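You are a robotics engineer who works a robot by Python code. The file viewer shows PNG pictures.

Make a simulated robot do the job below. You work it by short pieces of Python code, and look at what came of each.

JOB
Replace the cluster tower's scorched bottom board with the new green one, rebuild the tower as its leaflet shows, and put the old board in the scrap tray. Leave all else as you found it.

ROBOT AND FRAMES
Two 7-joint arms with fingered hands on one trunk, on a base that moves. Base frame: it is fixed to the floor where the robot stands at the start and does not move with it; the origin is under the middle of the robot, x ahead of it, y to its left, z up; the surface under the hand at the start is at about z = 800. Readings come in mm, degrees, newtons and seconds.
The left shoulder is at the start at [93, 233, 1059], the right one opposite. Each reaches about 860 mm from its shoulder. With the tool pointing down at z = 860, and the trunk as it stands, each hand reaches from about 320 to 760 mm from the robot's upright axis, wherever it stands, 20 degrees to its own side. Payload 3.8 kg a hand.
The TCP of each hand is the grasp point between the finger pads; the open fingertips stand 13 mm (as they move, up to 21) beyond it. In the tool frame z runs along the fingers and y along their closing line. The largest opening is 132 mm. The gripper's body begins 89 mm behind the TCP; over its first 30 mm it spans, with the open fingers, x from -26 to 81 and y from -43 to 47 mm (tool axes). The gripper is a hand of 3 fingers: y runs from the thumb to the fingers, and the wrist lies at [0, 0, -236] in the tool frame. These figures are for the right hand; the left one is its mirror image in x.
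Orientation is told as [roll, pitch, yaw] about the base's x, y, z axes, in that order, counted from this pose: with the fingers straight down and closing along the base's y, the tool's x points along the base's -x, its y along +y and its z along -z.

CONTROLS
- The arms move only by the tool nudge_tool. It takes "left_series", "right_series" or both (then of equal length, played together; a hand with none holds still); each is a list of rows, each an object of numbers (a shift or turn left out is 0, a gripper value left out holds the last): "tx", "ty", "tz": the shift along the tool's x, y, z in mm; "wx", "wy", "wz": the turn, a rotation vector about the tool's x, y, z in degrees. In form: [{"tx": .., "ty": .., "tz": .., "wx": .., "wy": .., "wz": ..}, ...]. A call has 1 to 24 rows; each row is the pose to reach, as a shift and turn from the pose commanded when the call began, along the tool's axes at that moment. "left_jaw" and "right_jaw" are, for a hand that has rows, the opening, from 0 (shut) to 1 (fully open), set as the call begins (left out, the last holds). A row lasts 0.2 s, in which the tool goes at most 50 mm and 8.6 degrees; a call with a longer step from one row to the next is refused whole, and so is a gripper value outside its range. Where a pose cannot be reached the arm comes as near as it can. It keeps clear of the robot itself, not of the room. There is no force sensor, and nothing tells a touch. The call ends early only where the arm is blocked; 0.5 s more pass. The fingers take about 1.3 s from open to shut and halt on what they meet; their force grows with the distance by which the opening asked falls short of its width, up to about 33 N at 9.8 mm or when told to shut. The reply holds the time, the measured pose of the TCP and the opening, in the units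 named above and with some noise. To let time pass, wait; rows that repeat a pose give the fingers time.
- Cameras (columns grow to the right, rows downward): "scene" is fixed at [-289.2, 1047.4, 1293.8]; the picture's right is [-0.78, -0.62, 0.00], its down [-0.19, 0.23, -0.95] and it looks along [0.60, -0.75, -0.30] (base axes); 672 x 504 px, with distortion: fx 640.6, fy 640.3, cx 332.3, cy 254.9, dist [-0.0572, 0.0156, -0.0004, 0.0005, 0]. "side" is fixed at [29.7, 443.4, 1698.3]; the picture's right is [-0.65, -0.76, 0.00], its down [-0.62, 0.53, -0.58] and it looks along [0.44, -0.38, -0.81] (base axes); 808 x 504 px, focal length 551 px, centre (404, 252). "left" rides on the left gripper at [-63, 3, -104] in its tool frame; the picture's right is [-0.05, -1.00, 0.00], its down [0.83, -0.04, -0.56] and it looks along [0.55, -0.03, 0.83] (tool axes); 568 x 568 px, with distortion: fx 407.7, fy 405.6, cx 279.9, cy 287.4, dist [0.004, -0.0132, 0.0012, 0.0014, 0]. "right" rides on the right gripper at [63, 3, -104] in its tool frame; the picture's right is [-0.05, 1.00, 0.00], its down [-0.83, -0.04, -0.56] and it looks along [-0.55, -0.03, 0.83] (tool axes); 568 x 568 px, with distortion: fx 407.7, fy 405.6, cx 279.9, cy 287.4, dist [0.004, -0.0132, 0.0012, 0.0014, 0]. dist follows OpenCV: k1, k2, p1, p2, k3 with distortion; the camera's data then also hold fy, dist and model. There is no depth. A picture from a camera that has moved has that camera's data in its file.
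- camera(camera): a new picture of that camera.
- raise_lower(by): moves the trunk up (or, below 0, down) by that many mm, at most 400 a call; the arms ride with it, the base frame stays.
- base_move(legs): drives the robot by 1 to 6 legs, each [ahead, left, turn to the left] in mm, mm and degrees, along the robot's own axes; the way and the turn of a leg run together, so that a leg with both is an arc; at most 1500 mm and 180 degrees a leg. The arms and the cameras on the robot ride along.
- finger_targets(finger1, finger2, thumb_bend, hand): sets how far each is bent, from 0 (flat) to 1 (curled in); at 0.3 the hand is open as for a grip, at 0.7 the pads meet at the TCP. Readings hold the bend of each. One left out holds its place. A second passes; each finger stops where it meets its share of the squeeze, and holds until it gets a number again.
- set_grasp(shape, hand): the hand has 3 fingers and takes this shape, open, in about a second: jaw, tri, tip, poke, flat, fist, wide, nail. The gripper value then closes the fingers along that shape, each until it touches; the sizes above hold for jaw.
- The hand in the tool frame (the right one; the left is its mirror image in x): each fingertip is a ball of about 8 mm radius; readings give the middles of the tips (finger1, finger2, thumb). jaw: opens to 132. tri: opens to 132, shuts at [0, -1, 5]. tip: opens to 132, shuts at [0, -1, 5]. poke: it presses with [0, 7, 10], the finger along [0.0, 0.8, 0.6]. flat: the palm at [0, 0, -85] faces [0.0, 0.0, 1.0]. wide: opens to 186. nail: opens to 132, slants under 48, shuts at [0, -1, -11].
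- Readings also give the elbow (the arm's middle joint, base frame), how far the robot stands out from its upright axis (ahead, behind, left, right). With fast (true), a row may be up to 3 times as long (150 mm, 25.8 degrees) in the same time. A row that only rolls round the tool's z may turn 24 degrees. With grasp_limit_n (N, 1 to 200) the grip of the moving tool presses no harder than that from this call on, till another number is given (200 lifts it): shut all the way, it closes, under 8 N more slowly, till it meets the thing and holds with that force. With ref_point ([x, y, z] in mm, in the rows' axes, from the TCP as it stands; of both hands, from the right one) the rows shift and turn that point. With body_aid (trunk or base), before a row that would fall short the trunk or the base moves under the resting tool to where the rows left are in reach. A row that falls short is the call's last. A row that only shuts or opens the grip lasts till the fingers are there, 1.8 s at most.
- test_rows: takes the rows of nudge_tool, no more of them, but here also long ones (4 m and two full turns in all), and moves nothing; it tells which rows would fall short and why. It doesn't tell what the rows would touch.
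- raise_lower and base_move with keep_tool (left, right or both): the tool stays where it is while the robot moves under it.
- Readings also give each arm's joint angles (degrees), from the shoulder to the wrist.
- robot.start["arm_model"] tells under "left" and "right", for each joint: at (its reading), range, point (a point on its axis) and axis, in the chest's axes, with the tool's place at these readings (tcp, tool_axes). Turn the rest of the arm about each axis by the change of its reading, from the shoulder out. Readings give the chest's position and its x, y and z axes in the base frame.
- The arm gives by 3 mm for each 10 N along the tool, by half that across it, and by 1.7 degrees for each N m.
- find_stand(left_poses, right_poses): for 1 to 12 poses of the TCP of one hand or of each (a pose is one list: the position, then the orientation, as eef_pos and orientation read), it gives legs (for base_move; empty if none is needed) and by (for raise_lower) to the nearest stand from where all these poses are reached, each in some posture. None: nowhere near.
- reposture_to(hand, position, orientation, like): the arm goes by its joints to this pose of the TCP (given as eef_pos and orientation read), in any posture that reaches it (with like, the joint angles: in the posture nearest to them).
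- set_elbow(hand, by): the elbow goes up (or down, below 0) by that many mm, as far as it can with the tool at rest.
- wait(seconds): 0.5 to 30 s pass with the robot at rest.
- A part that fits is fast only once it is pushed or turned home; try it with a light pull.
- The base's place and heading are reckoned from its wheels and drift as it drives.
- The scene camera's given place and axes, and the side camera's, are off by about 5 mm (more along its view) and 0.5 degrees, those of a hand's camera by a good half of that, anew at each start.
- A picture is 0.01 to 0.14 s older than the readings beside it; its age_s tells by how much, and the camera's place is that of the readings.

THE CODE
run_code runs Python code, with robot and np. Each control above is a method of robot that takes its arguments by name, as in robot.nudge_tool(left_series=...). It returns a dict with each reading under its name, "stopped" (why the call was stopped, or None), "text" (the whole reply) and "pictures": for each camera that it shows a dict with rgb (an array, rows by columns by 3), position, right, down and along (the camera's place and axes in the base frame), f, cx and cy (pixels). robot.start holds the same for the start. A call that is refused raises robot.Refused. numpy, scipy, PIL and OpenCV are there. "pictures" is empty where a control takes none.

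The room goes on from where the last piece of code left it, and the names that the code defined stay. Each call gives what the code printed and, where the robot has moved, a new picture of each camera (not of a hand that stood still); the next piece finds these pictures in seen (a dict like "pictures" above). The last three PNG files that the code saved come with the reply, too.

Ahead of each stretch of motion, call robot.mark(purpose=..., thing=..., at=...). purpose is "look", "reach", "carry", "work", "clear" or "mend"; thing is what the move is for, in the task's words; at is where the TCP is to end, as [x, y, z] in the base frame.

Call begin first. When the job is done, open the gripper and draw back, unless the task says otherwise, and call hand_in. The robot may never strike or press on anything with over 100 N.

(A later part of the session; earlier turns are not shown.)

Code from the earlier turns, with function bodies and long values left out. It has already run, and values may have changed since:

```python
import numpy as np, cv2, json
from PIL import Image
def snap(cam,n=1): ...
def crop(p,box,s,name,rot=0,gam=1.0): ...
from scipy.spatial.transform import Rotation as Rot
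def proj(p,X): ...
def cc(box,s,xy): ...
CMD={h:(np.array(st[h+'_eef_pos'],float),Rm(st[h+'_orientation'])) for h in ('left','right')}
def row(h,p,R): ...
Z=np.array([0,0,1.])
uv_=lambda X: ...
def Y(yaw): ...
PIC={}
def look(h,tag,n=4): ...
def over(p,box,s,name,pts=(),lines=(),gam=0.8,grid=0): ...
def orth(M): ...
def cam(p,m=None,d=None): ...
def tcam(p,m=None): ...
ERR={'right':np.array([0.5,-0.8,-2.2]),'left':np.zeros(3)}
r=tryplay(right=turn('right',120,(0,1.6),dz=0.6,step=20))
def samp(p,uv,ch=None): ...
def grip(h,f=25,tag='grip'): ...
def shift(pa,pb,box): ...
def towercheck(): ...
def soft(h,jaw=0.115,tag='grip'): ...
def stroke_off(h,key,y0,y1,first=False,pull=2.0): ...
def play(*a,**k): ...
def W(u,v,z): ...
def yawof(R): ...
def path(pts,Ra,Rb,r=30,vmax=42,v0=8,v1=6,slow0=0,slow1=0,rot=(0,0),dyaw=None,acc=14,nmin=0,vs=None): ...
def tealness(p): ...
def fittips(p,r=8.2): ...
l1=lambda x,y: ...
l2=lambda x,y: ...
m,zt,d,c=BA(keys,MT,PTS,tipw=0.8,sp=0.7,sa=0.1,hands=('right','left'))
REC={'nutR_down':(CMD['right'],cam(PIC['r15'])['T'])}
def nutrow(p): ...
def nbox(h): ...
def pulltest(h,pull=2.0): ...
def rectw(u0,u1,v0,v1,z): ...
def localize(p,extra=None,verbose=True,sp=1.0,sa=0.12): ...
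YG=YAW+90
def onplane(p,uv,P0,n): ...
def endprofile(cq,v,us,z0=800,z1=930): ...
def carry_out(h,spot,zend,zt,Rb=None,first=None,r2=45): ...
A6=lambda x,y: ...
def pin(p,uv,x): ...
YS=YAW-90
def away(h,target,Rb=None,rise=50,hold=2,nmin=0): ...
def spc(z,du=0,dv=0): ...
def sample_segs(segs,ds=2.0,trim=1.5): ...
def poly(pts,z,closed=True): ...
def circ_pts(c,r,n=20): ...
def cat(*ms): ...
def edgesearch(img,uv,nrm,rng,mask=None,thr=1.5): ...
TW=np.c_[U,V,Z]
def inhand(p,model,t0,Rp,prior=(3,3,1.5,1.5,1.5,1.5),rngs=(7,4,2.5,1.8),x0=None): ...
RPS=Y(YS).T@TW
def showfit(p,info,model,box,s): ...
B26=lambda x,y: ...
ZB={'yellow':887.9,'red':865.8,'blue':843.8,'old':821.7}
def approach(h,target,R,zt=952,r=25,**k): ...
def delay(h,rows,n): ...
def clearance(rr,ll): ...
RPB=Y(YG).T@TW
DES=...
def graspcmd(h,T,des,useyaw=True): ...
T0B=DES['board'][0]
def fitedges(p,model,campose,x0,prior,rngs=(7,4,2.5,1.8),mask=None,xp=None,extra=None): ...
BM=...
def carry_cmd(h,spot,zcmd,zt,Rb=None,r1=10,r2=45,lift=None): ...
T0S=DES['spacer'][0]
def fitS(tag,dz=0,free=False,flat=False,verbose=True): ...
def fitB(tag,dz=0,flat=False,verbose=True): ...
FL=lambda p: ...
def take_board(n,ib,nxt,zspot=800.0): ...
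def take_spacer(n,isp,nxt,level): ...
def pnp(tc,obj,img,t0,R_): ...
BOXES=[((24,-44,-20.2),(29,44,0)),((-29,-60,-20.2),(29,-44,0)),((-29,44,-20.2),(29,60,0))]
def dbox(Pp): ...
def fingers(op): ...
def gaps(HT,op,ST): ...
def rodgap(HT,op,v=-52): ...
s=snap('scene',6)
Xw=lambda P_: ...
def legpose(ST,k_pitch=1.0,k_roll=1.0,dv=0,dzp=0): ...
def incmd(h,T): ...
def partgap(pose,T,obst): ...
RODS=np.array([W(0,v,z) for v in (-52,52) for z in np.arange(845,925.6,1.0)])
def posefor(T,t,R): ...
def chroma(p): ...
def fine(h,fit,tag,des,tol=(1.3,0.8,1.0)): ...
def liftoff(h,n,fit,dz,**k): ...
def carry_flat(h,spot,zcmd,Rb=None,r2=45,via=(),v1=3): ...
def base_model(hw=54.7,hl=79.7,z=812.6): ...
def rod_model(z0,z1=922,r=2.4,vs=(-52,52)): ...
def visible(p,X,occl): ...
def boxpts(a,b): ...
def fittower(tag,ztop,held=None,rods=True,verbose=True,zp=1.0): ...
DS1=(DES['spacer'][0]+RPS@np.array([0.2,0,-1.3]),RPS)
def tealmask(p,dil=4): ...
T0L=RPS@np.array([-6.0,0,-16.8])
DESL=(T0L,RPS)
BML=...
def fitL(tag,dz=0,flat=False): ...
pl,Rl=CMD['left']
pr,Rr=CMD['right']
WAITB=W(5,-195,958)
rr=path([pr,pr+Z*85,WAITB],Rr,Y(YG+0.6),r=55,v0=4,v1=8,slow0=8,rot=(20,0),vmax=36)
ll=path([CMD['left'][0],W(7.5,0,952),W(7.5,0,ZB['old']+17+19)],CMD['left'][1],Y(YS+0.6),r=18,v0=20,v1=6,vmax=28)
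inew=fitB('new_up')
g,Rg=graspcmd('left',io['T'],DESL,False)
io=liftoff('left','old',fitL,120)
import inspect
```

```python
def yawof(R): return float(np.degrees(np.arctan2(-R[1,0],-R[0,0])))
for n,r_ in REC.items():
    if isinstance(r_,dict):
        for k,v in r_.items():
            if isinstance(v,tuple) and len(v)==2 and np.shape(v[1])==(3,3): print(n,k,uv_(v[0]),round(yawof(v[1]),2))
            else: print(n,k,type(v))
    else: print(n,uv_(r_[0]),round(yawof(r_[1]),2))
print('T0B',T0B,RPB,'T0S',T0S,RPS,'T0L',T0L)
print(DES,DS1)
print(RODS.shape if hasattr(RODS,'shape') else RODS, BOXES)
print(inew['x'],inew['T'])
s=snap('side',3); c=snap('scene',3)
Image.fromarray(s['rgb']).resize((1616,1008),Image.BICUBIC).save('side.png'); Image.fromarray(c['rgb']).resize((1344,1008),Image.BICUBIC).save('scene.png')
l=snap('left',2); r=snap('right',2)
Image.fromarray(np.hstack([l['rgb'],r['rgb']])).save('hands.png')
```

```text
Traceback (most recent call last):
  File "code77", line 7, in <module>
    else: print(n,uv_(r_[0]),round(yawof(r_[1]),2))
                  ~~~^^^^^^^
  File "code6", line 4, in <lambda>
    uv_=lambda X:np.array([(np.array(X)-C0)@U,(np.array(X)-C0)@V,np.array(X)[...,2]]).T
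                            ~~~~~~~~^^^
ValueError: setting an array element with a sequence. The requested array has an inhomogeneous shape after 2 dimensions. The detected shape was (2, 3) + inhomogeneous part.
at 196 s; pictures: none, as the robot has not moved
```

```python
def yawof(R): return float(np.degrees(np.arctan2(-R[1,0],-R[0,0])))
def pp(v):
    if isinstance(v,tuple) and len(v)==2 and isinstance(v[1],np.ndarray) and v[1].shape==(3,3): return (uv_(v[0]).round(2),round(yawof(v[1]),2))
    if isinstance(v,tuple): return [pp(a) for a in v]
    return type(v)
for n,r_ in REC.items():
    if isinstance(r_,dict):
        for k,v in r_.items(): print(n,k,pp(v))
    else: print(n,pp(r_))
print('T0B',T0B,RPB,'T0S',T0S,RPS,'T0L',T0L)
print(DES,DS1)
print(RODS.shape if hasattr(RODS,'shape') else RODS, BOXES)
print(inew['x'],inew['T'])
s=snap('side',3); c=snap('scene',3)
Image.fromarray(s['rgb']).resize((1616,1008),Image.BICUBIC).save('side.png'); Image.fromarray(c['rgb']).resize((1344,1008),Image.BICUBIC).save('scene.png')
l=snap('left',2); r=snap('right',2)
Image.fromarray(np.hstack([l['rgb'],r['rgb']])).save('hands.png')
```

```text
nutR_down [(array([ -93.99, -123.47,  816.  ]), 100.0), (array([ -92.66, -123.24,  817.04]), 100.21)]
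nutL_down [(array([ 86.2 , 129.88, 815.4 ]), 115.0), (array([ 84.06, 130.47, 817.09]), 114.83)]
lid tower (array([ -1.51,  -0.95, 926.5 ]), 113.69)
lid hover (array([ -1.51,  -0.95, 950.5 ]), 113.69)
lid table (array([  78.84, -175.15,  817.6 ]), 113.69)
S4 tower (array([  0.78, -45.9 , 907.7 ]), -66.31)
S4 hover (array([  0.78, -45.9 , 951.7 ]), -66.31)
S4 table (array([ -9.8 , 168.96, 819.1 ]), -66.31)
yellow tower (array([  5.01,  -0.04, 906.56]), 113.69)
yellow hover (array([  5.01,  -0.04, 954.56]), 113.69)
yellow table (array([  -6. , -200. ,  819.9]), 113.69)
S3 tower (array([  1.02, -45.87, 883.55]), -66.31)
S3 table (array([ -9.8 , 168.96, 837.35]), -66.31)
red tower (array([  5.3 ,  -0.89, 883.21]), 113.69)
red table (array([ 174.  , -140.  ,  818.71]), 113.69)
S2 tower (array([  0.58, -46.12, 863.91]), -66.31)
S2 table (array([-10.47, 169.8 , 857.56]), -67.14)
blue tower (array([  3.94,   1.47, 862.52]), 113.69)
blue hover (array([  3.94,   1.47, 958.52]), 113.69)
blue table (array([  84. , -320. ,  819.6]), 113.69)
S1 tower (array([  1.31, -45.58, 842.97]), -66.01)
S1 hover (array([  1.31, -45.58, 958.97]), -66.01)
S1 table (array([-10.19, 169.59, 880.15]), -66.9)
new table (array([ 201.18, -299.61,  830.27]), 113.39)
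old tower (array([  6.36,   1.45, 838.42]), -65.71)
old hover (array([  6.36,   1.45, 958.42]), -65.71)
T0B [ 0.   4.1 16.8] [[-0. -1.  0.]
 [-1.  0.  0.]
 [ 0.  0. -1.]] T0S [46.9 -0.5  0. ] [[-0.  1.  0.]
 [ 1.  0.  0.]
 [ 0.  0. -1.]] T0L [ 0.  -6.  16.8]
{'board': (array([ 0. ,  4.1, 16.8]), array([[-0., -1.,  0.],
       [-1.,  0.,  0.],
       [ 0.,  0., -1.]])), 'spacer': (array([46.9, -0.5,  0. ]), array([[-0.,  1.,  0.],
       [ 1.,  0.,  0.],
       [ 0.,  0., -1.]])), 'lid': (array([-0. , -0.4, 13.9]), array([[-0., -1.,  0.],
       [-1.,  0.,  0.],
       [ 0.,  0., -1.]]))} (array([46.9, -0.3,  1.3]), array([[-0.,  1.,  0.],
       [ 1.,  0.,  0.],
       [ 0.,  0., -1.]]))
(162, 3) [((24, -44, -20.2), (29, 44, 0)), ((-29, -60, -20.2), (29, -44, 0)), ((-29, 44, -20.2), (29, 60, 0))]
[-0.16  0.23  1.3  -0.   -1.64 -0.37] (array([-0.23,  4.26, 15.5 ]), array([[ 0.01, -1.  , -0.  ],
       [-1.  , -0.01,  0.03],
       [-0.03, -0.  , -1.  ]]))
at 196 s; pictures: side.png, scene.png, hands.png
```

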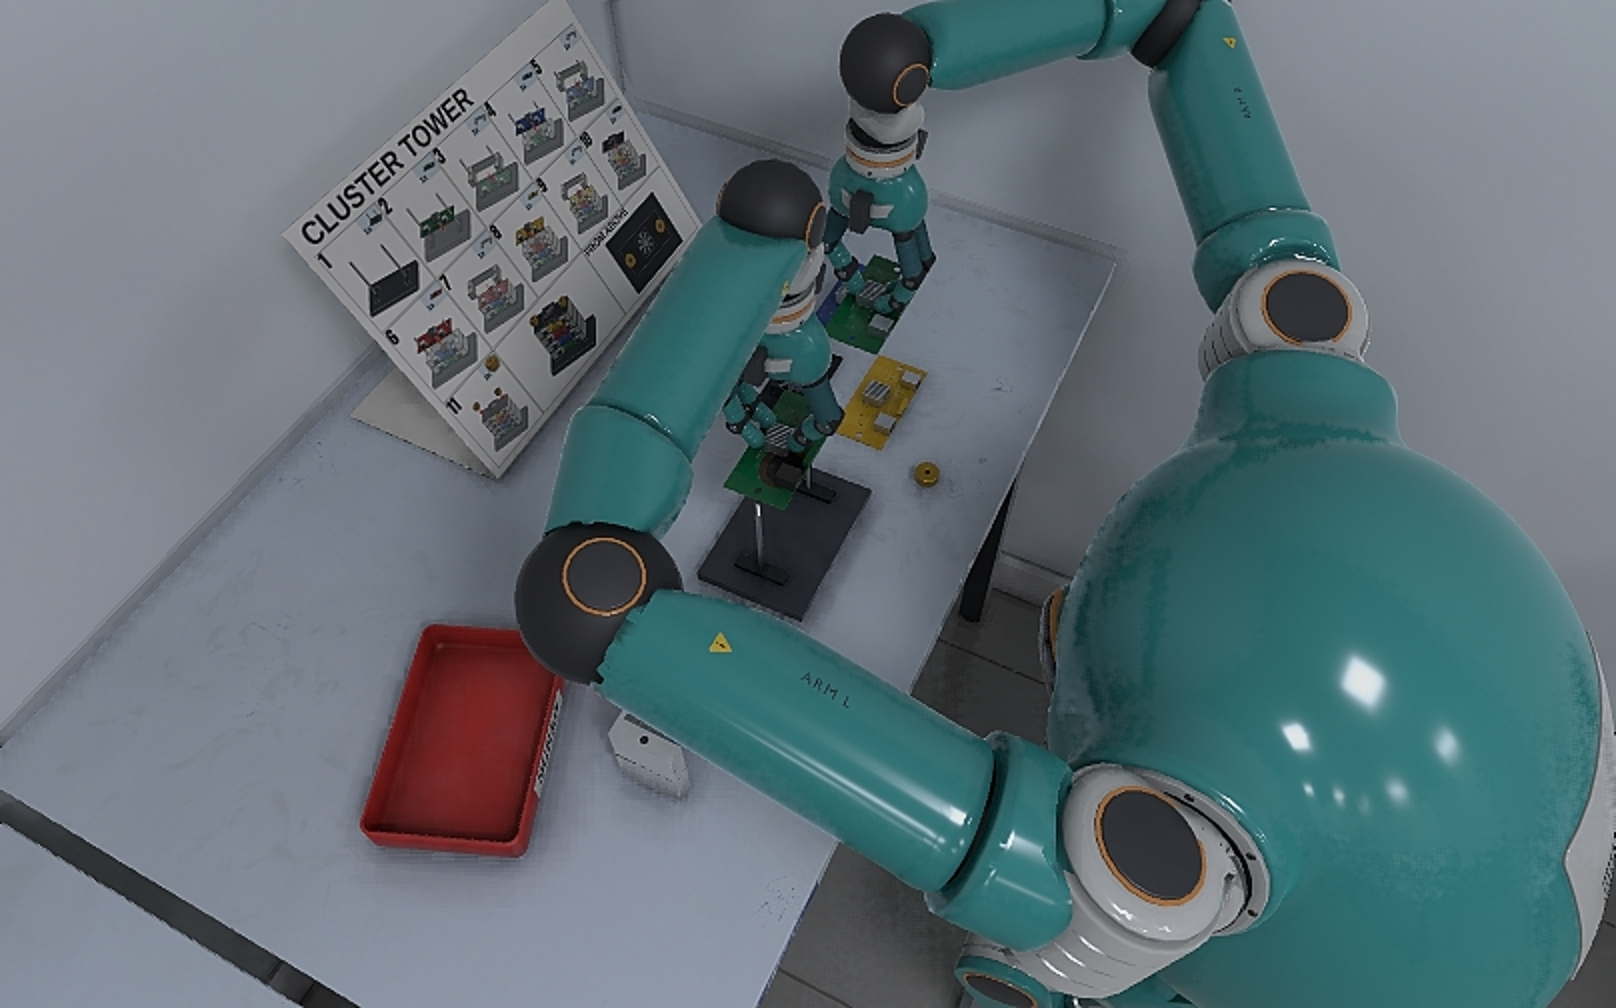

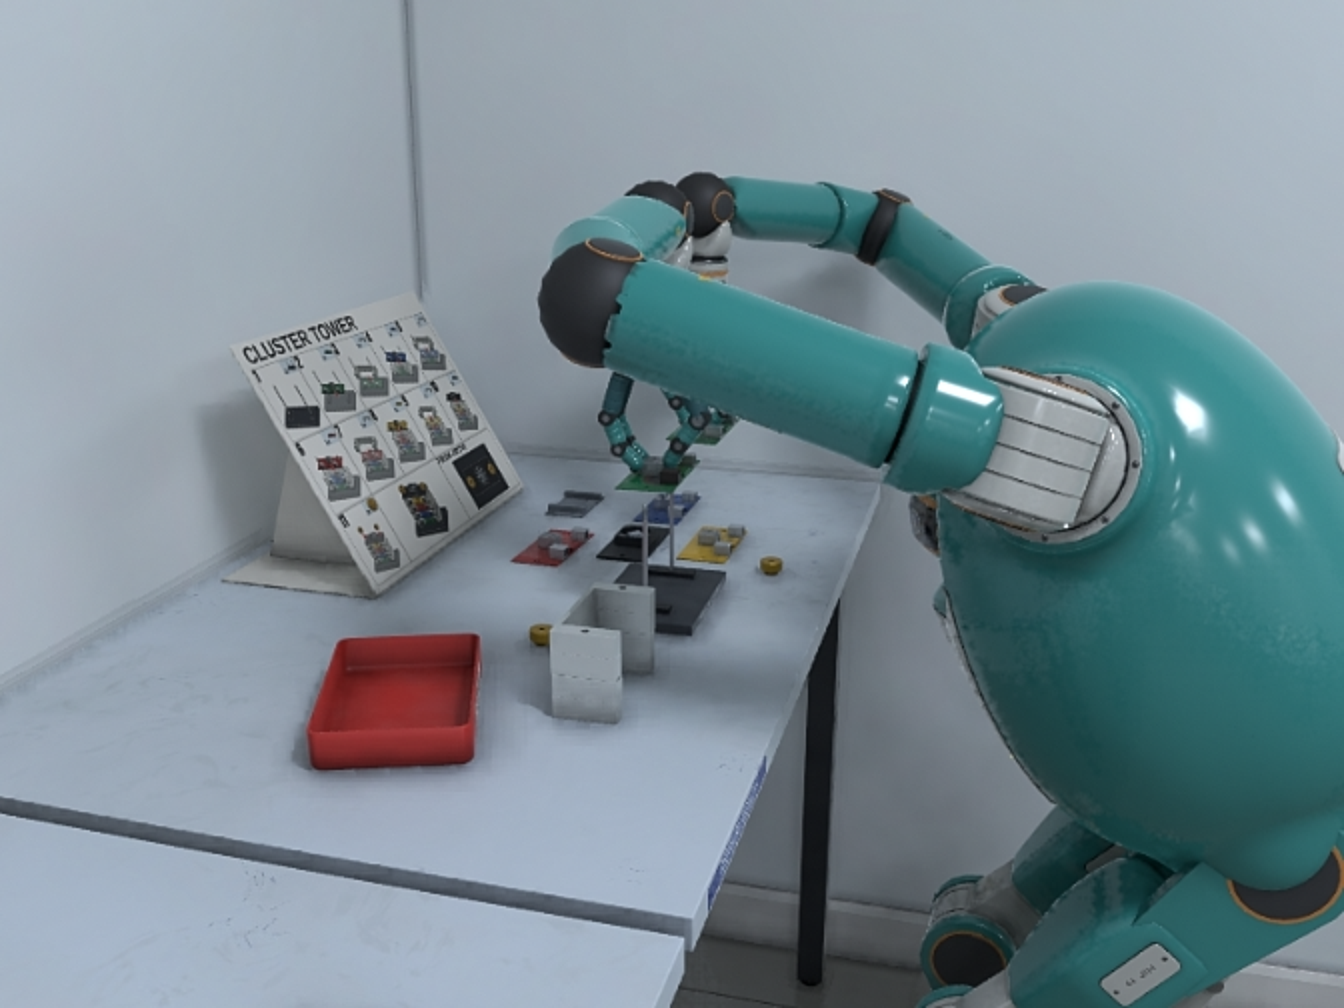

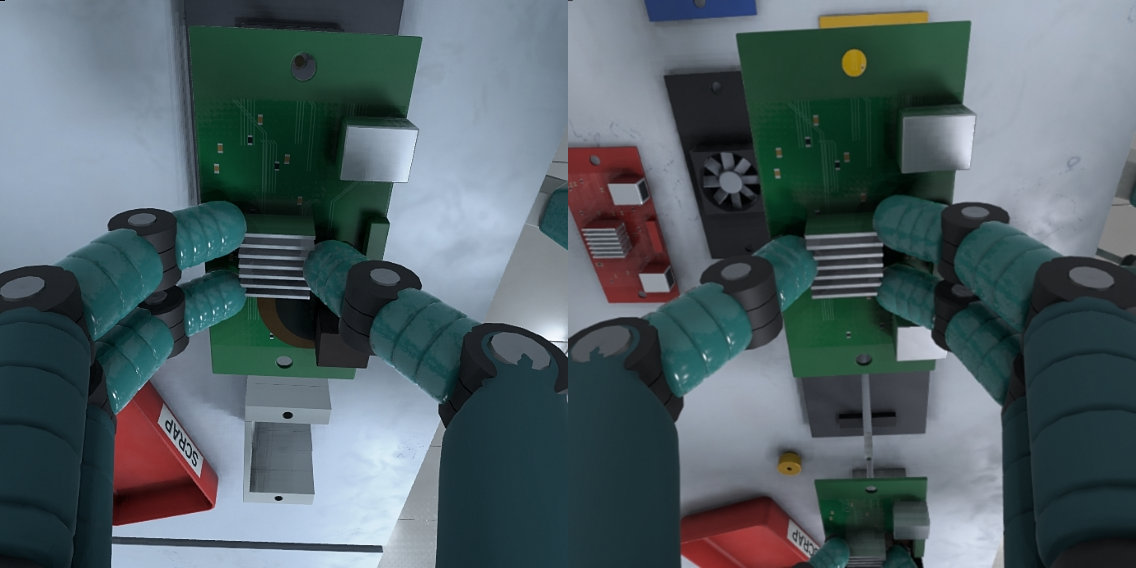

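```python
tc_=np.array([(525,303),(392,435),(483,524),(619,388)],float).mean(0); print(tc_, W(145,303,0))
Rt=Y(YS+21.6); tgt=np.r_[tc_,0]-Rt@np.array([0,-6,0]); 
LL=carry_flat('left',tgt,821.6,Rt,r2=50)
Rtow=Rot.from_euler('z',0.75,degrees=True).as_matrix()@TW
pg,Rg=posefor(inew['T'],W(0.1,1.4,932.3),Rtow); print(uv_(pg),yawof(Rg),Rot.from_matrix(Rg@Y(YG).T).as_rotvec(degrees=True))
RR=delay('right',path([CMD['right'][0],np.r_[pg[:2],958],pg],CMD['right'][1],Rg,r=8,v0=8,v1=4),2)
print(len(LL),len(RR),clearance(RR,LL))
print(np.array([uv_(a[0]) for a in LL]).round(1)); print(np.array([uv_(a[0]) for a in RR]).round(1))
n=max(len(LL),len(RR)); 
print(robot.test_rows(left_series=[row('left',*a) for a in (LL+[LL[-1]]*n)[:n]],right_series=[row('right',*a) for a in (RR+[RR[-1]]*n)[:n]])['text'])
```

```text
[504.75 412.5 ] [504.42 411.83   0.  ]
[  4.8    1.26 947.67] 114.80779316299369 [-0.67  1.5   1.12]
15 10 [209. 233. 255. 270. 275. 278. 283. 293. 314. 336. 338. 338. 338. 338. 338.]
[[ 12.2  13.7 958.4]
 [ 23.3  37.1 958.4]
 [ 39.3  70.6 958.4]
 [ 56.1 106.  958.4]
 [ 73.  141.5 958.4]
 [ 89.9 177.  958.4]
 [106.8 212.4 958.4]
 [123.7 247.9 958.4]
 [140.3 282.9 954.1]
 [150.4 304.2 924.8]
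 [151.2 305.7 885.7]
 [151.2 305.7 853. ]
 [151.2 305.7 832.6]
 [151.2 305.7 824.4]
 [151.2 305.7 821.6]]
[[   5.  -195.   958. ]
 [   5.  -195.   958. ]
 [   5.  -182.5  958. ]
 [   5.  -159.1  958. ]
 [   4.9 -125.1  958. ]
 [   4.9  -88.1  958. ]
 [   4.9  -51.1  958. ]
 [   4.8  -20.3  958. ]
 [   4.8   -0.9  956.1]
 [   4.8    1.3  947.7]]
every row is in reach
left fingertips at the last pose, as now bent (base frame): [[529.0, 420.0, 817.0], [511.0, 436.0, 817.0], [496.0, 404.0, 818.0]]
right fingertips at the last pose, as now bent (base frame): [[487.0, 61.0, 943.0], [478.0, 83.0, 943.0], [513.0, 86.0, 943.0]]
at 196 s; pictures: scene, side
```

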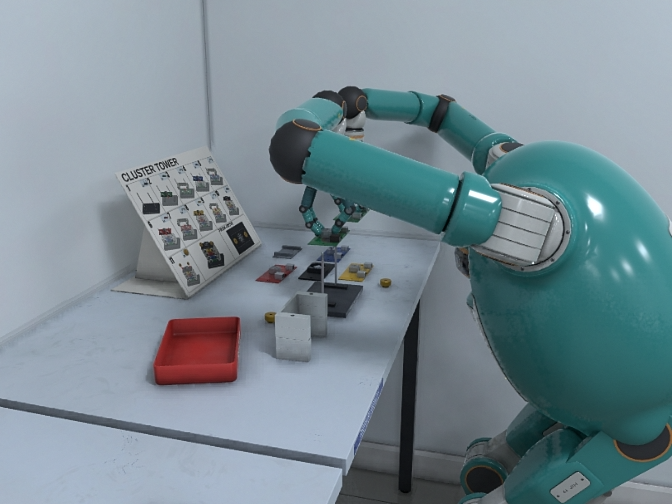

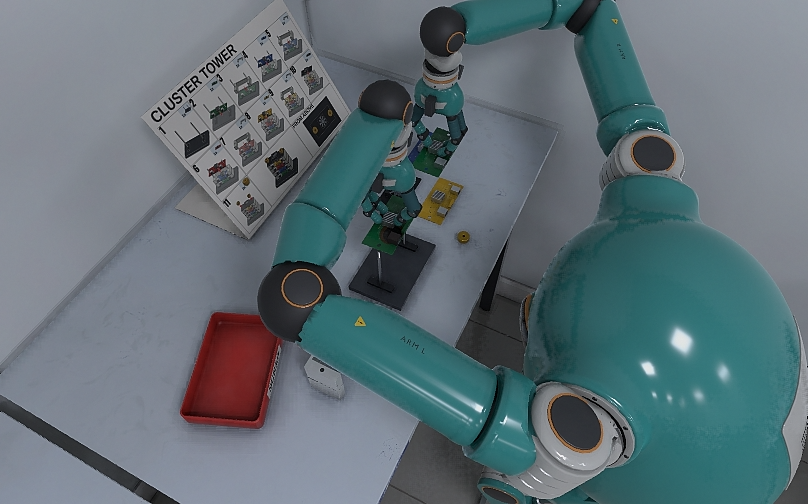

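```python
RR=delay('right',path([CMD['right'][0],np.r_[pg[:2],958],pg],CMD['right'][1],Rg,r=8,v0=8,v1=3,nmin=10),5)
robot.mark(purpose='carry',thing='scorched board to the scrap tray, new green board to the rods',at=[float(x) for x in LL[-1][0]])
play(left=LL,right=RR,tag='carry')
look('right','new_h',4); look('left','old_t',3)
i1=fitB('new_h'); io=fitL('old_t')
Image.fromarray(np.hstack([PIC['old_t']['rgb'],PIC['new_h']['rgb']])).save('hands.png')
crop(PIC['new_h'],(246,23,326,103),8,'hole.png',gam=0.7)
```

```text
carry right t 199.0 pos [497.4  79.5 946.8] ori [1.3, -0.2, 114.5] err [ 0.13  0.31 -0.87] [ 0.32 -0.23 -0.31] w 16.9 tips [[11.8, 16.3, 5.1], [-11.4, 16.2, 5.1], [0.2, -16.9, 4.2]] q [130.7, 54.0, -77.1, 106.7, 110.2, -91.5, -98.8]
carry left t 199.0 pos [508.3 415.8 822.9] ori [0.3, 0.1, -44.6] err [-0.67 -0.96  1.3 ] [ 0.28 -0.14  0.11] w 18.6 tips [[-11.7, 16.4, 5.4], [12.1, 15.3, 4.9], [-0.4, -17.1, 4.3]] q [109.2, 67.5, -78.0, 85.1, -84.7, 84.8, -116.1]
new_h [-0.01  0.28  1.31  0.21 -1.39 -0.64] 152 141 0.15
old_t [ 0.67 -0.27  0.83 -0.    0.28  0.17] 112 111 0.12
at 199 s; pictures: scene, right, left, side, hands.png, hole.png
```

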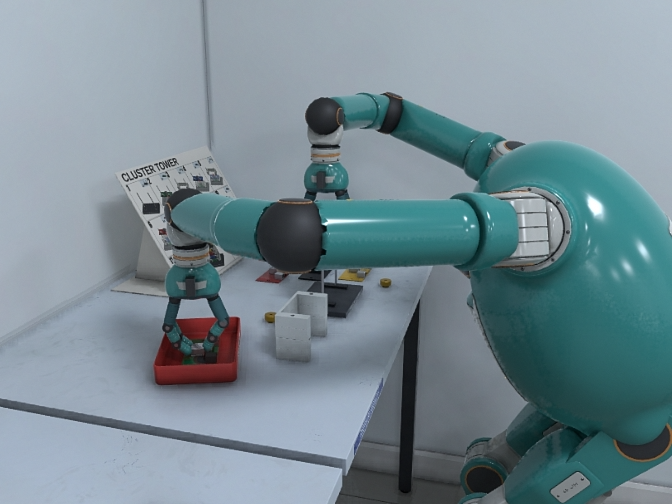

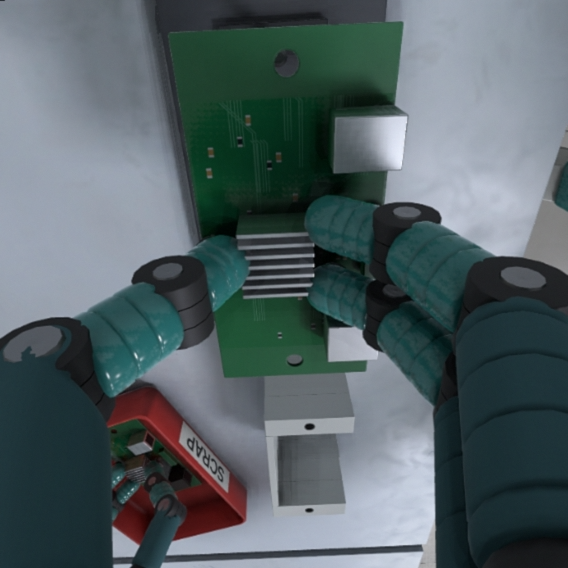

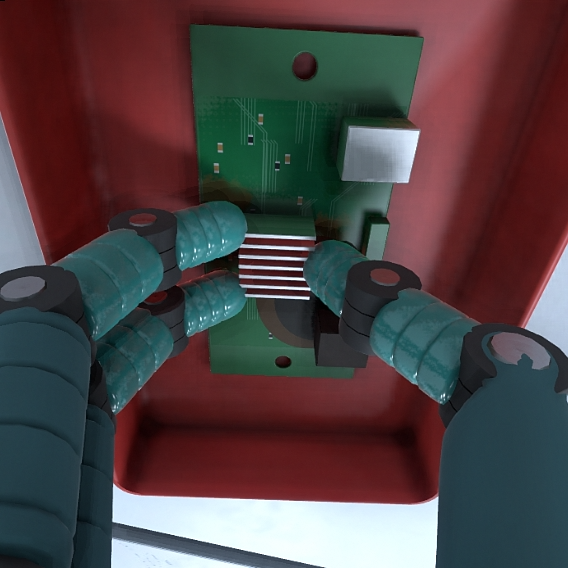

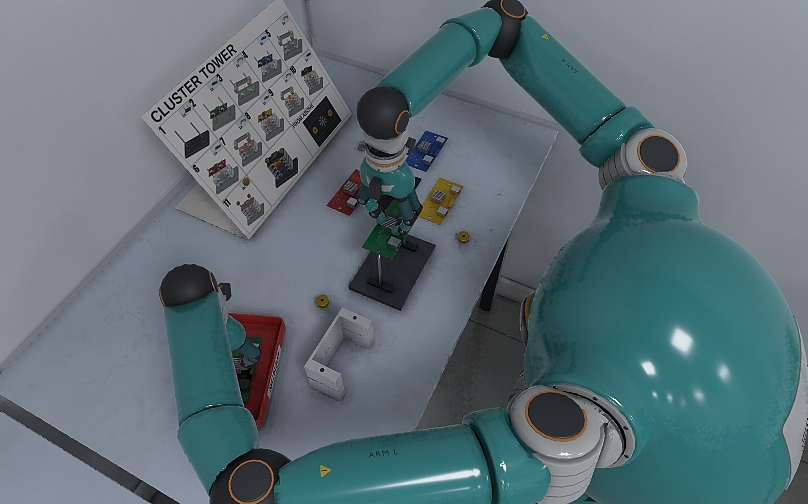

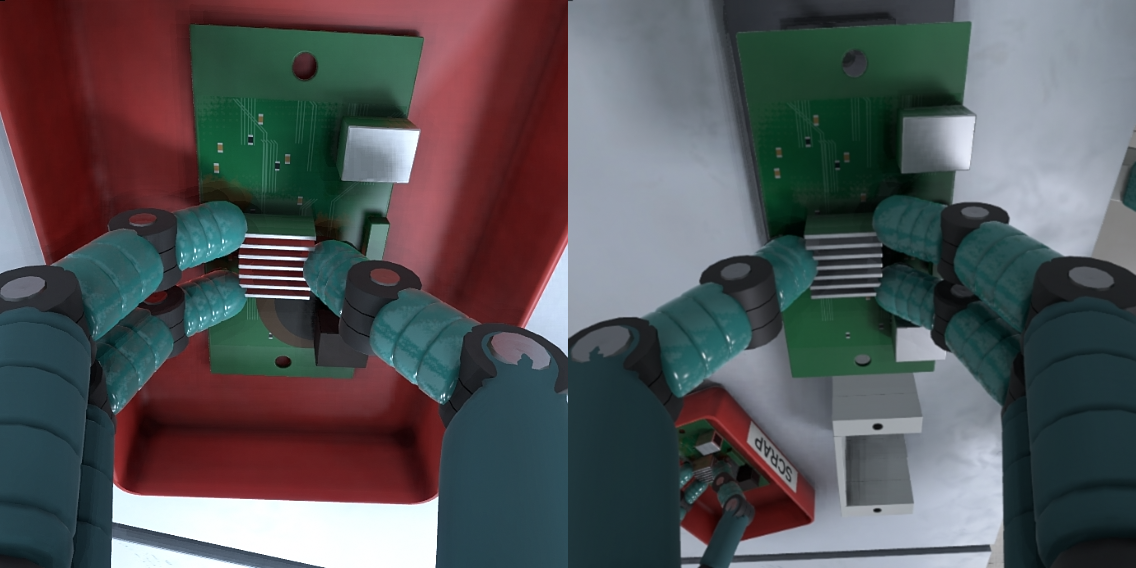

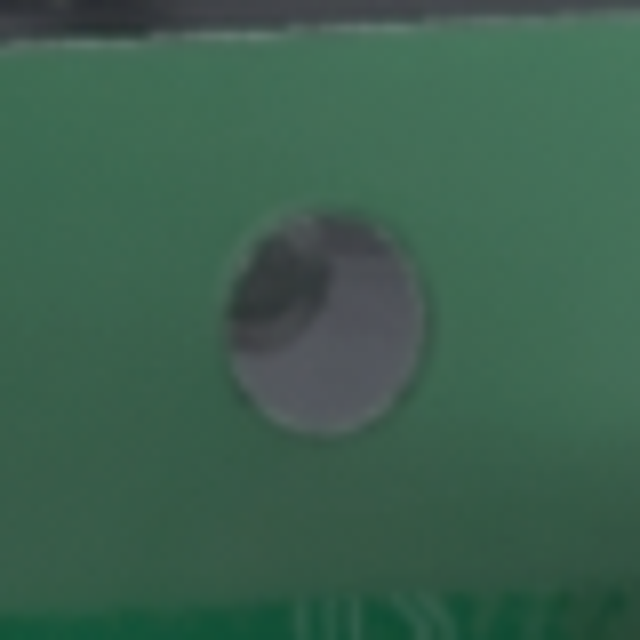

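```python
p=PIC['new_h']; tc=tcam(p); t,R=i1['T']
hole=t+R@np.array([0,-52,0]); print('hole tool',hole,proj(tc,hole), 'hole px meas',cc((246,23),8,(327,322)))
ft=fittower('new_h',813.5,held=(t,R,[((-29,-60,-2),(29,60,0)),((-32,-45,0),(-10,45,12))]),rods=False)
Image.fromarray(showfit(p,ft,ft['M'],(100,0,480,420),2.5)).save('fit.png')
Tt,TR=p['tcp']; tipT=TR.T@(W(0,-52,925.4)-Tt); print('tip depth',tipT)
px=cc((246,23),8,(277,283)); X=onplane(tc,px,tipT,TR.T@Z); print('tip in part frame',R.T@(X-t))
```

```text
hole tool [51.72  4.69 15.69] [286.25  63.26] hole px meas [286.44  62.81]
new_h x [ 3.49  0.    4.42 -0.   -0.01  0.03] n 5 4 0.09 sd [0.93 2.   0.61 0.15 0.15 0.79] | tcp [  1.25   1.18 942.09] -cmd [-3.55 -0.08 -5.58] yaw -0.31
tip depth [53.5   5.32 21.34]
tip in part frame [  1.38 -52.87  -5.64]
at 199 s; pictures: fit.png
```

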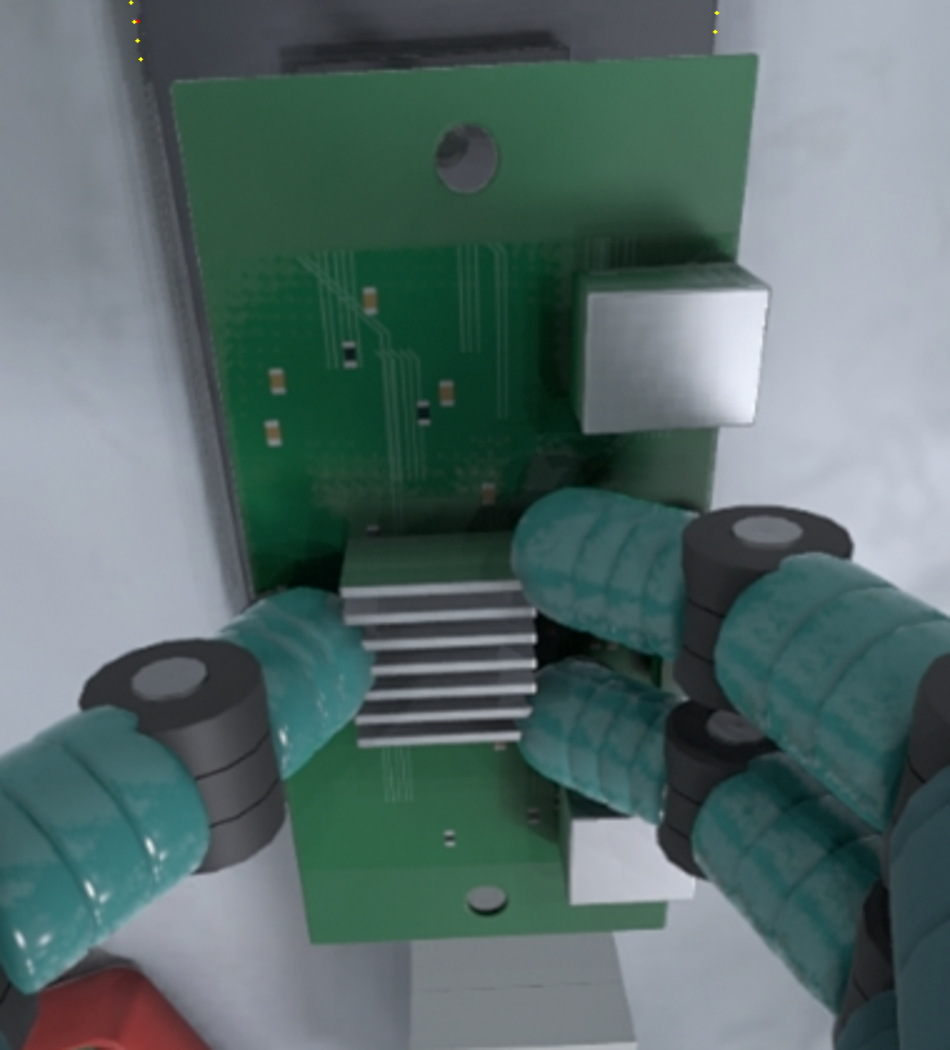

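```python
def edgeyaw(tag,T,boxes=(((-29,-60,-2),(29,60,0)),((-32,-45,0),(-10,45,12))),ztop=None,show=True,hw=55,z=813.5):
    p=PIC[tag]; Tt,TR=cam(p)['T']; Tt=(Tt+p['tcp'][0])/2; TR=orth(TR+p['tcp'][1]); tc=tcam(p)
    piv=np.array([0,0,925.]); t0=TR.T@(W(*piv)-Tt); Rp=TR.T@TW
    f0=lambda P_:proj(tc,t0+(P_-piv)@Rp.T)
    occ=[proj(tc,T[0]+boxpts(a,b)@T[1].T) for a,b in boxes]
    if ztop: occ.append(f0(boxpts((-29,-60,815),(29,60,ztop))))
    B=sample_segs([((hw,-77,z),(hw,77,z)),((-hw,-77,z),(-hw,77,z))],ds=2); k=visible(p,f0(B[0]),occ); M=(B[0][k]-piv,B[1][k])
    x,i_=inhand(p,M,t0,Rp,prior=(2,2,2,0.15,0.15,1.5),rngs=(7,5,3,2)); i_['M']=M
    rel=Rot.from_matrix(T[1].T@i_['T'][1]).as_rotvec(degrees=True); c_=T[1].T@(i_['T'][0]-T[0])
    print(tag,'x',x,i_['n'],i_['inl'],i_['med'],'sd',i_['sd'],'tower in part: centre',c_,'rot',rel)
    if show: Image.fromarray(showfit(p,i_,M,(100,0,480,420),2.5)).save('fit.png')
    return i_
e=edgeyaw('new_h',i1['T'])
```

```text
new_h x [ 3.83 -0.    2.49 -0.   -0.01 -0.23] 8 7 0.19 sd [1.58 2.   0.53 0.15 0.15 1.45] tower in part: centre [ 3.55 -1.49 -3.63] rot [-0.39  0.04 -0.41]
at 199 s; pictures: fit.png
```

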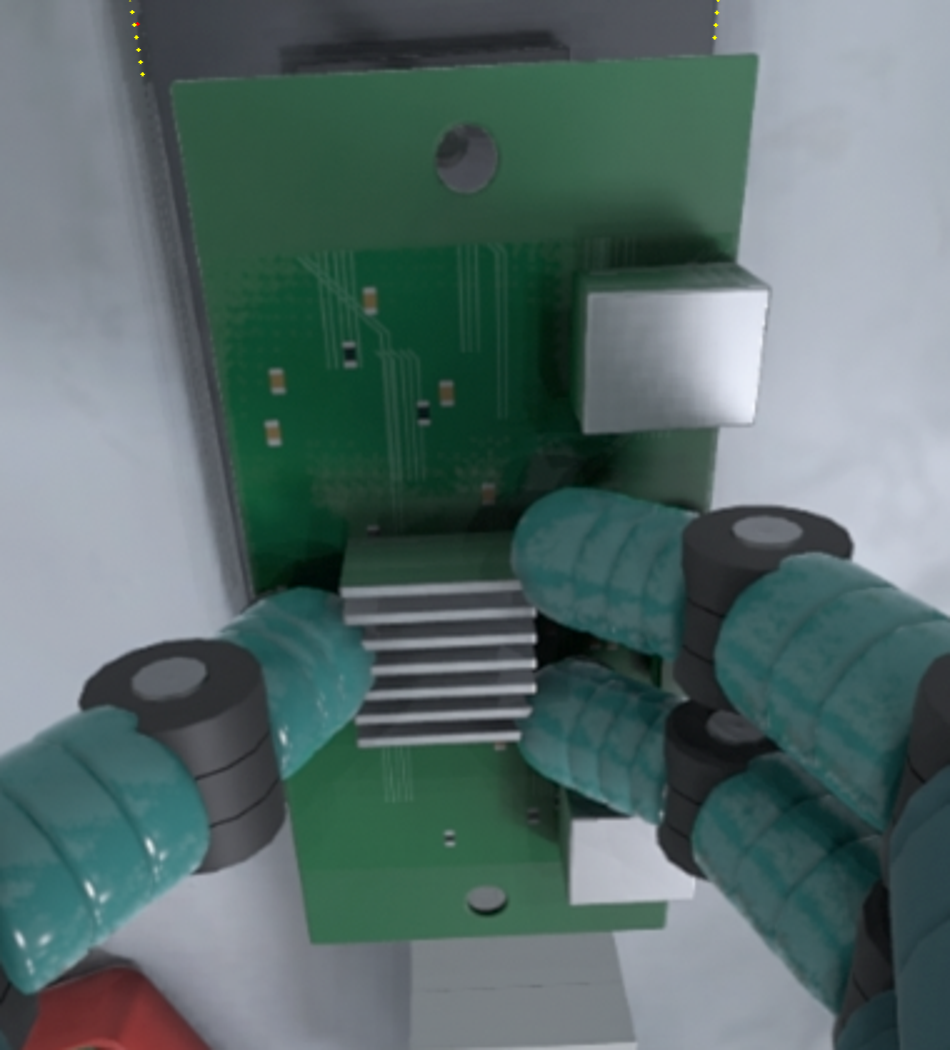

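```python
BB=(((-29,-60,-2),(29,60,0)),((-32,-45,0),(-10,45,12)))
def edgeyaw(tag,T,boxes=BB,ztop=None,show=True,hw=55,z=813.5,x0=(2.5,0,1.5,0,0,0.7),tp=0.15):
    p=PIC[tag]; Tt,TR=cam(p)['T']; Tt=(Tt+p['tcp'][0])/2; TR=orth(TR+p['tcp'][1]); tc=tcam(p)
    piv=np.array([0,0,925.]); t0=TR.T@(W(*piv)-Tt); Rp=TR.T@TW; x=np.array(x0,float)
    for it in range(2):
        f0=lambda P_:proj(tc,t0+(Rot.from_rotvec(x[3:],degrees=True).apply(P_-piv)+x[:3])@Rp.T)
        occ=[proj(tc,T[0]+boxpts(a,b)@T[1].T) for a,b in boxes]
        if ztop: occ.append(f0(boxpts((-29,-60,815),(29,60,ztop))))
        B=sample_segs([((hw,-77,z),(hw,77,z)),((-hw,-77,z),(-hw,77,z))],ds=2); k=visible(p,f0(B[0]),occ); M=(B[0][k]-piv,B[1][k])
        x,i_=inhand(p,M,t0,Rp,prior=(3,2,2,tp,tp,1.5),rngs=(5,3,2),x0=x); i_['M']=M
    rel=Rot.from_matrix(T[1].T@i_['T'][1]).as_rotvec(degrees=True); c_=T[1].T@(i_['T'][0]-T[0])
    print(tag,'x',x,i_['n'],i_['inl'],i_['med'],'sd',i_['sd'],'tower in part: centre',c_,'rot',rel)
    if show: Image.fromarray(showfit(p,i_,M,(100,0,480,420),2.5)).save('fit.png')
    return i_
e=edgeyaw('new_h',i1['T'],x0=(3.5,0,2.5,0,0,0.7))
crop(PIC['new_h'],(140,0,240,260),5,'edge.png',gam=0.7)
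```

```text
new_h x [ 1.82  0.01 -1.03  0.   -0.01  0.86] 34 33 0.1 sd [0.36 2.   0.41 0.15 0.15 0.18] tower in part: centre [ 1.54 -1.49 -7.14] rot [-0.38  0.05  0.67]
at 199 s; pictures: fit.png, edge.png
```

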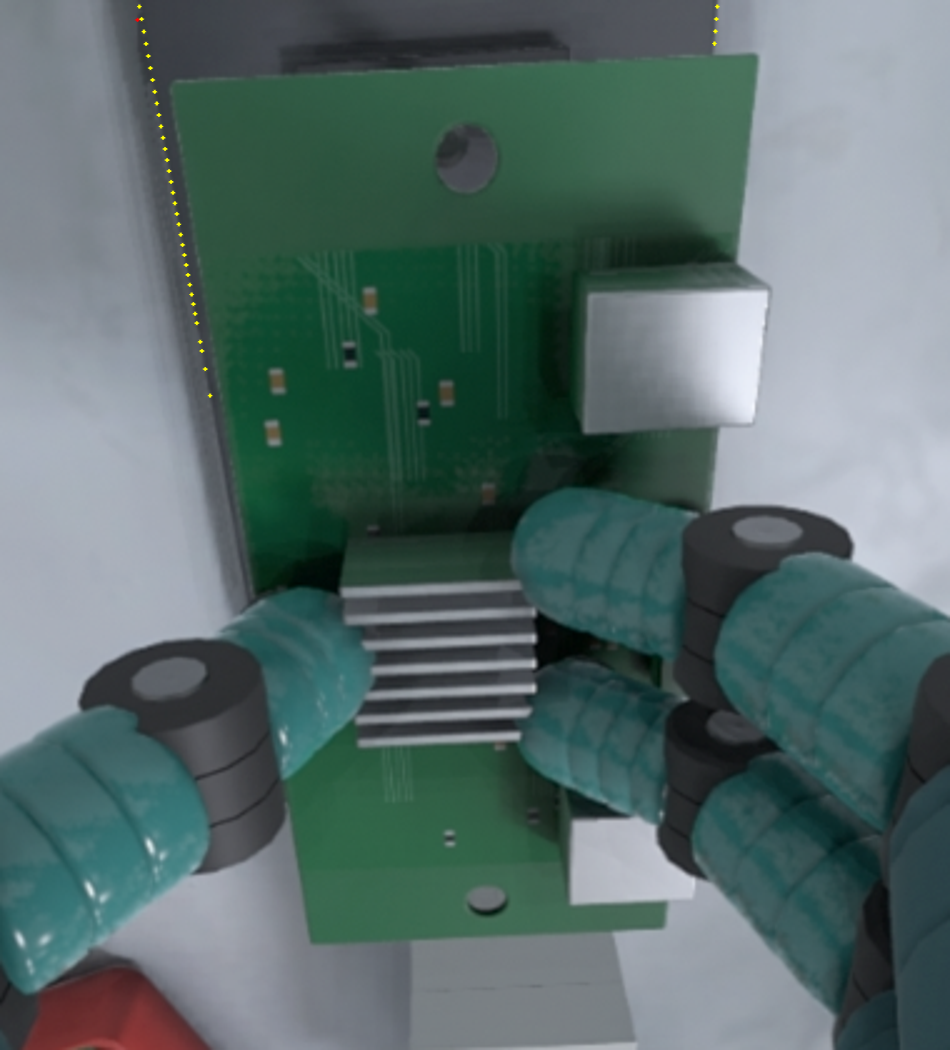

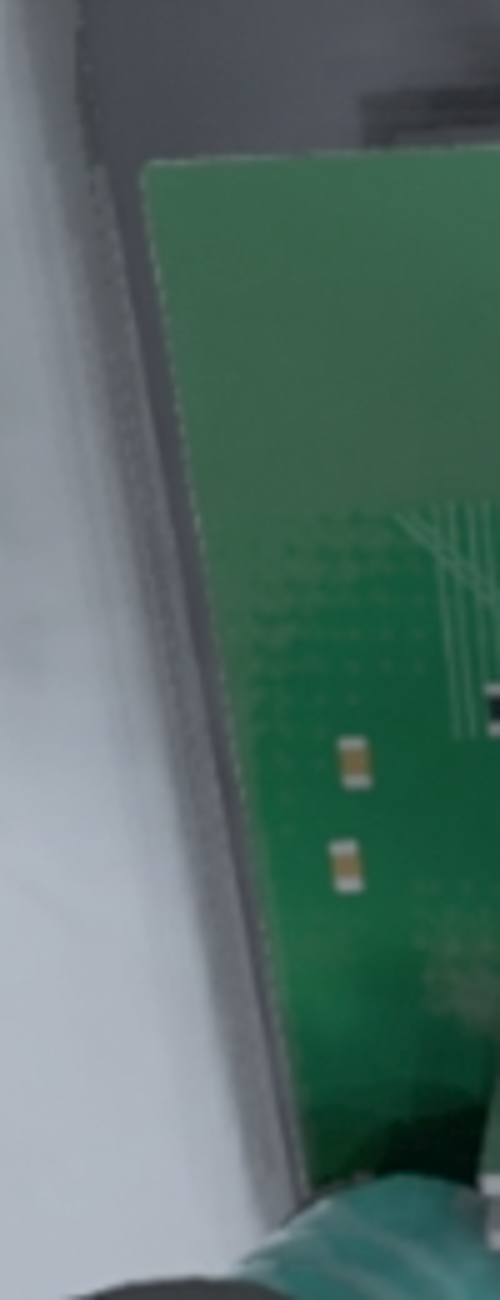

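```python
def corrected(h,T,d,dyaw):
    """command pose after shifting the held part by d (part frame) and turning it about its centre"""
    t,R=incmd(h,T); Rn=Rot.from_euler('z',dyaw,degrees=True).as_matrix()@R
    dd=R@np.array([d[0],d[1],0.]); dd[2]=0
    return posefor(T,t+dd,Rn)
pn,Rn=corrected('right',i1['T'],(1.0,-0.9),0.6)
robot.mark(purpose='carry',thing='new green board onto the rods',at=[float(x) for x in pn-Z*9])
play(right=[(pn-Z*0.8,Rn),(pn-Z*2.5,Rn),(pn-Z*5.5,Rn),(pn-Z*9,Rn)],left=[CMD['left']],lj=0.21,tag='thread')
look('right','new_i',4); i2=fitB('new_i')
crop(PIC['new_i'],(246,23,326,103),6,'hole.png',gam=0.7); crop(PIC['new_i'],(255,320,335,400),6,'hole2.png',gam=0.7)
```

```text
thread right t 200.1 pos [498.6  78.7 938.3] ori [1.6, -0.1, 115.4] err [ 0.07 -0.12 -0.37] [ 0.1   0.   -0.01] w 16.9 tips [[11.8, 16.3, 5.1], [-11.4, 16.2, 5.1], [0.2, -16.9, 4.2]] q [129.7, 53.9, -77.3, 106.8, 109.4, -91.1, -99.8]
thread left t 200.1 pos [507.  416.2 821.3] ori [0.0, 0.2, -44.5] err [-1.97 -0.56 -0.3 ] [0.14 0.14 0.21] w 26.7 tips [[-12.2, 21.2, 4.9], [11.7, 22.1, 4.7], [-0.3, -22.4, 3.8]] q [109.1, 67.4, -78.0, 84.9, -84.7, 84.9, -116.2]
new_i [-0.03  0.28  1.35  0.17 -1.5  -0.66] 152 139 0.18
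at 200 s; pictures: scene, right, left, side, hole.png, hole2.png
```

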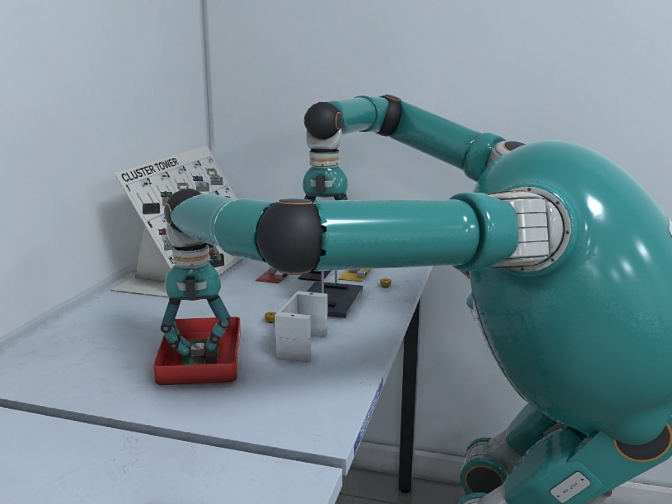

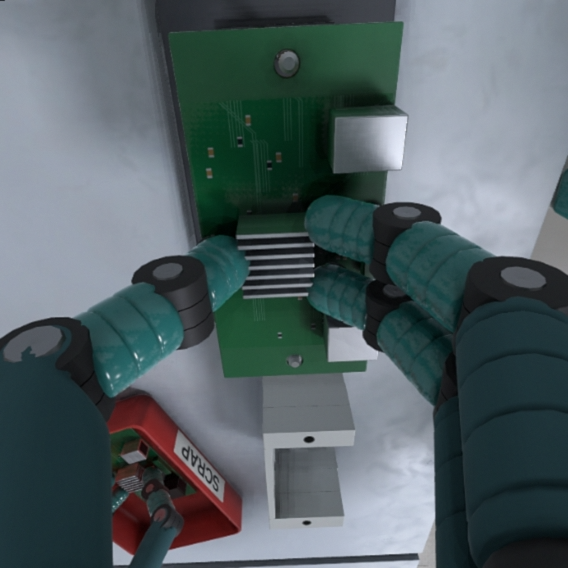

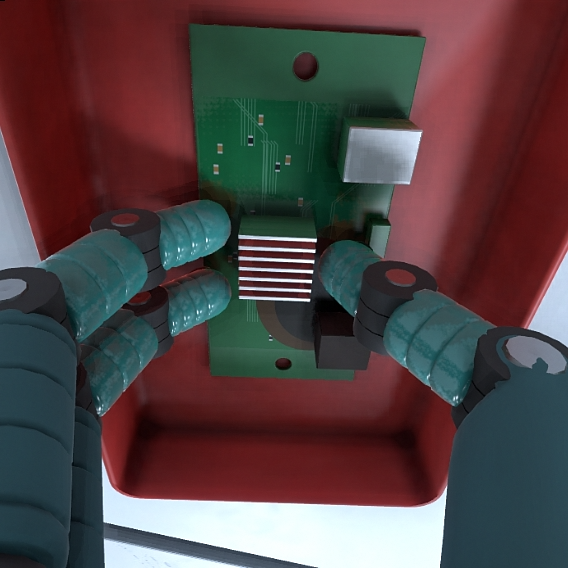

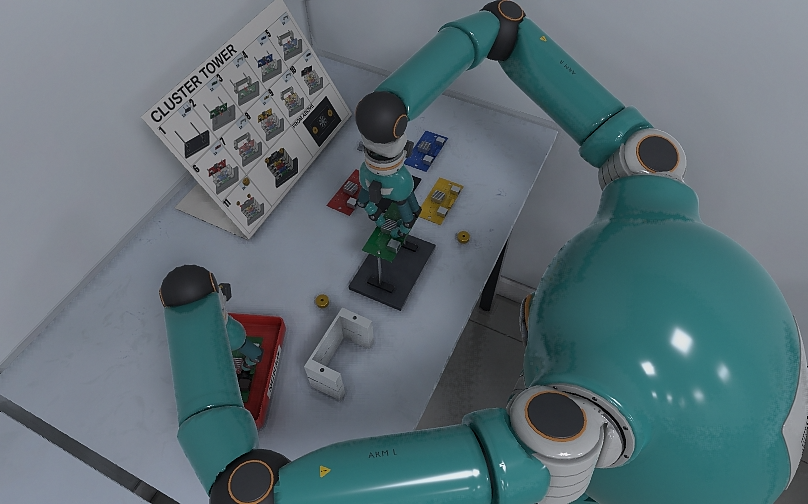

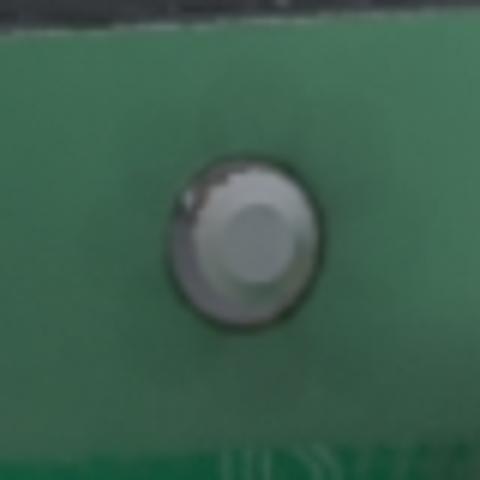

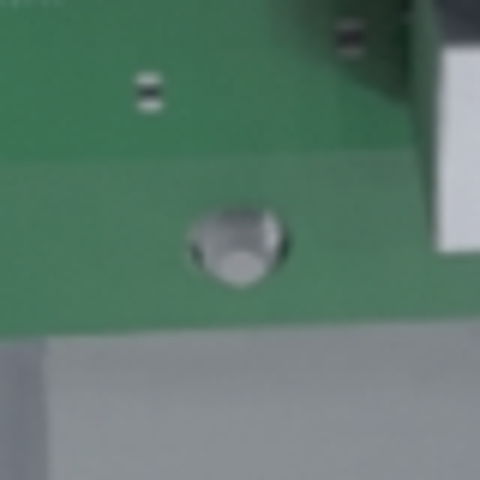

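```python
REC['new']['thread']=CMD['right']; REC['new']['T']=i2['T']
p0,Ra=CMD['right']; zs=821.7+i2['T'][0][2]-0.1
RR=path([p0,np.r_[p0[:2],zs]],Ra,Ra,v0=6,v1=2,vmax=24,acc=7,slow1=3)
gp,gR=REC['S1']['table']
LL=away('left',np.r_[gp[:2],925.],gR,rise=100,hold=1)
print(len(RR),len(LL),clearance(RR,LL)); print(np.array([uv_(a[0]) for a in LL]).round(1)); print(np.array([a[0][2] for a in RR]).round(1))
robot.mark(purpose='carry',thing='new green board down to its seat',at=[float(x) for x in RR[-1][0]])
play(right=RR,left=LL,tag='seat')
look('right','new_s',4); i3=fitB('new_s')
look('left','S1_pre',3); fitS('S1_pre',dz=925-gp[2]+1.3,flat=True);
```

```text
9 10 [338. 338. 338. 327. 296. 261. 228. 199. 179. 170.]
[[151.2 305.7 822.3]
 [151.2 305.7 838.3]
 [151.  305.5 867. ]
 [141.9 297.9 903.6]
 [115.2 275.4 921.5]
 [ 84.6 249.5 923. ]
 [ 53.9 223.7 923.6]
 [ 24.  198.4 924.3]
 [  2.  179.9 924.7]
 [-10.2 169.6 925. ]]
[930.6 916.9 897.7 876.5 859.1 847.2 840.9 838.8 837.1]
seat right t 202.6 pos [498.4  78.5 837. ] ori [1.6, -0.1, 115.4] err [-0.13 -0.32 -0.05] [ 0.1   0.   -0.01] w 17.0 tips [[12.7, 15.2, 4.9], [-11.4, 16.2, 5.1], [0.2, -16.9, 4.2]] q [120.2, 51.8, -82.1, 110.3, 98.3, -83.0, -97.5]
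seat left t 202.6 pos [412.3 224.8 926.1] ori [0.9, 0.3, -67.1] err [-3.61 -2.51  1.1 ] [-0.06 -0.28 -0.2 ] w 28.5 tips [[-12.2, 21.2, 4.9], [11.7, 22.1, 4.7], [-0.1, -23.0, 3.5]] q [122.2, 65.6, -70.7, 119.1, -74.5, 93.3, -98.9]
new_s [ 0.1   0.2   1.82  0.02 -1.58 -0.9 ] 140 130 0.15
S1_pre [-0.84 -1.16  0.23 -0.04  0.89  0.74] 202 198 0.2
at 203 s; pictures: scene, right, left, side
```

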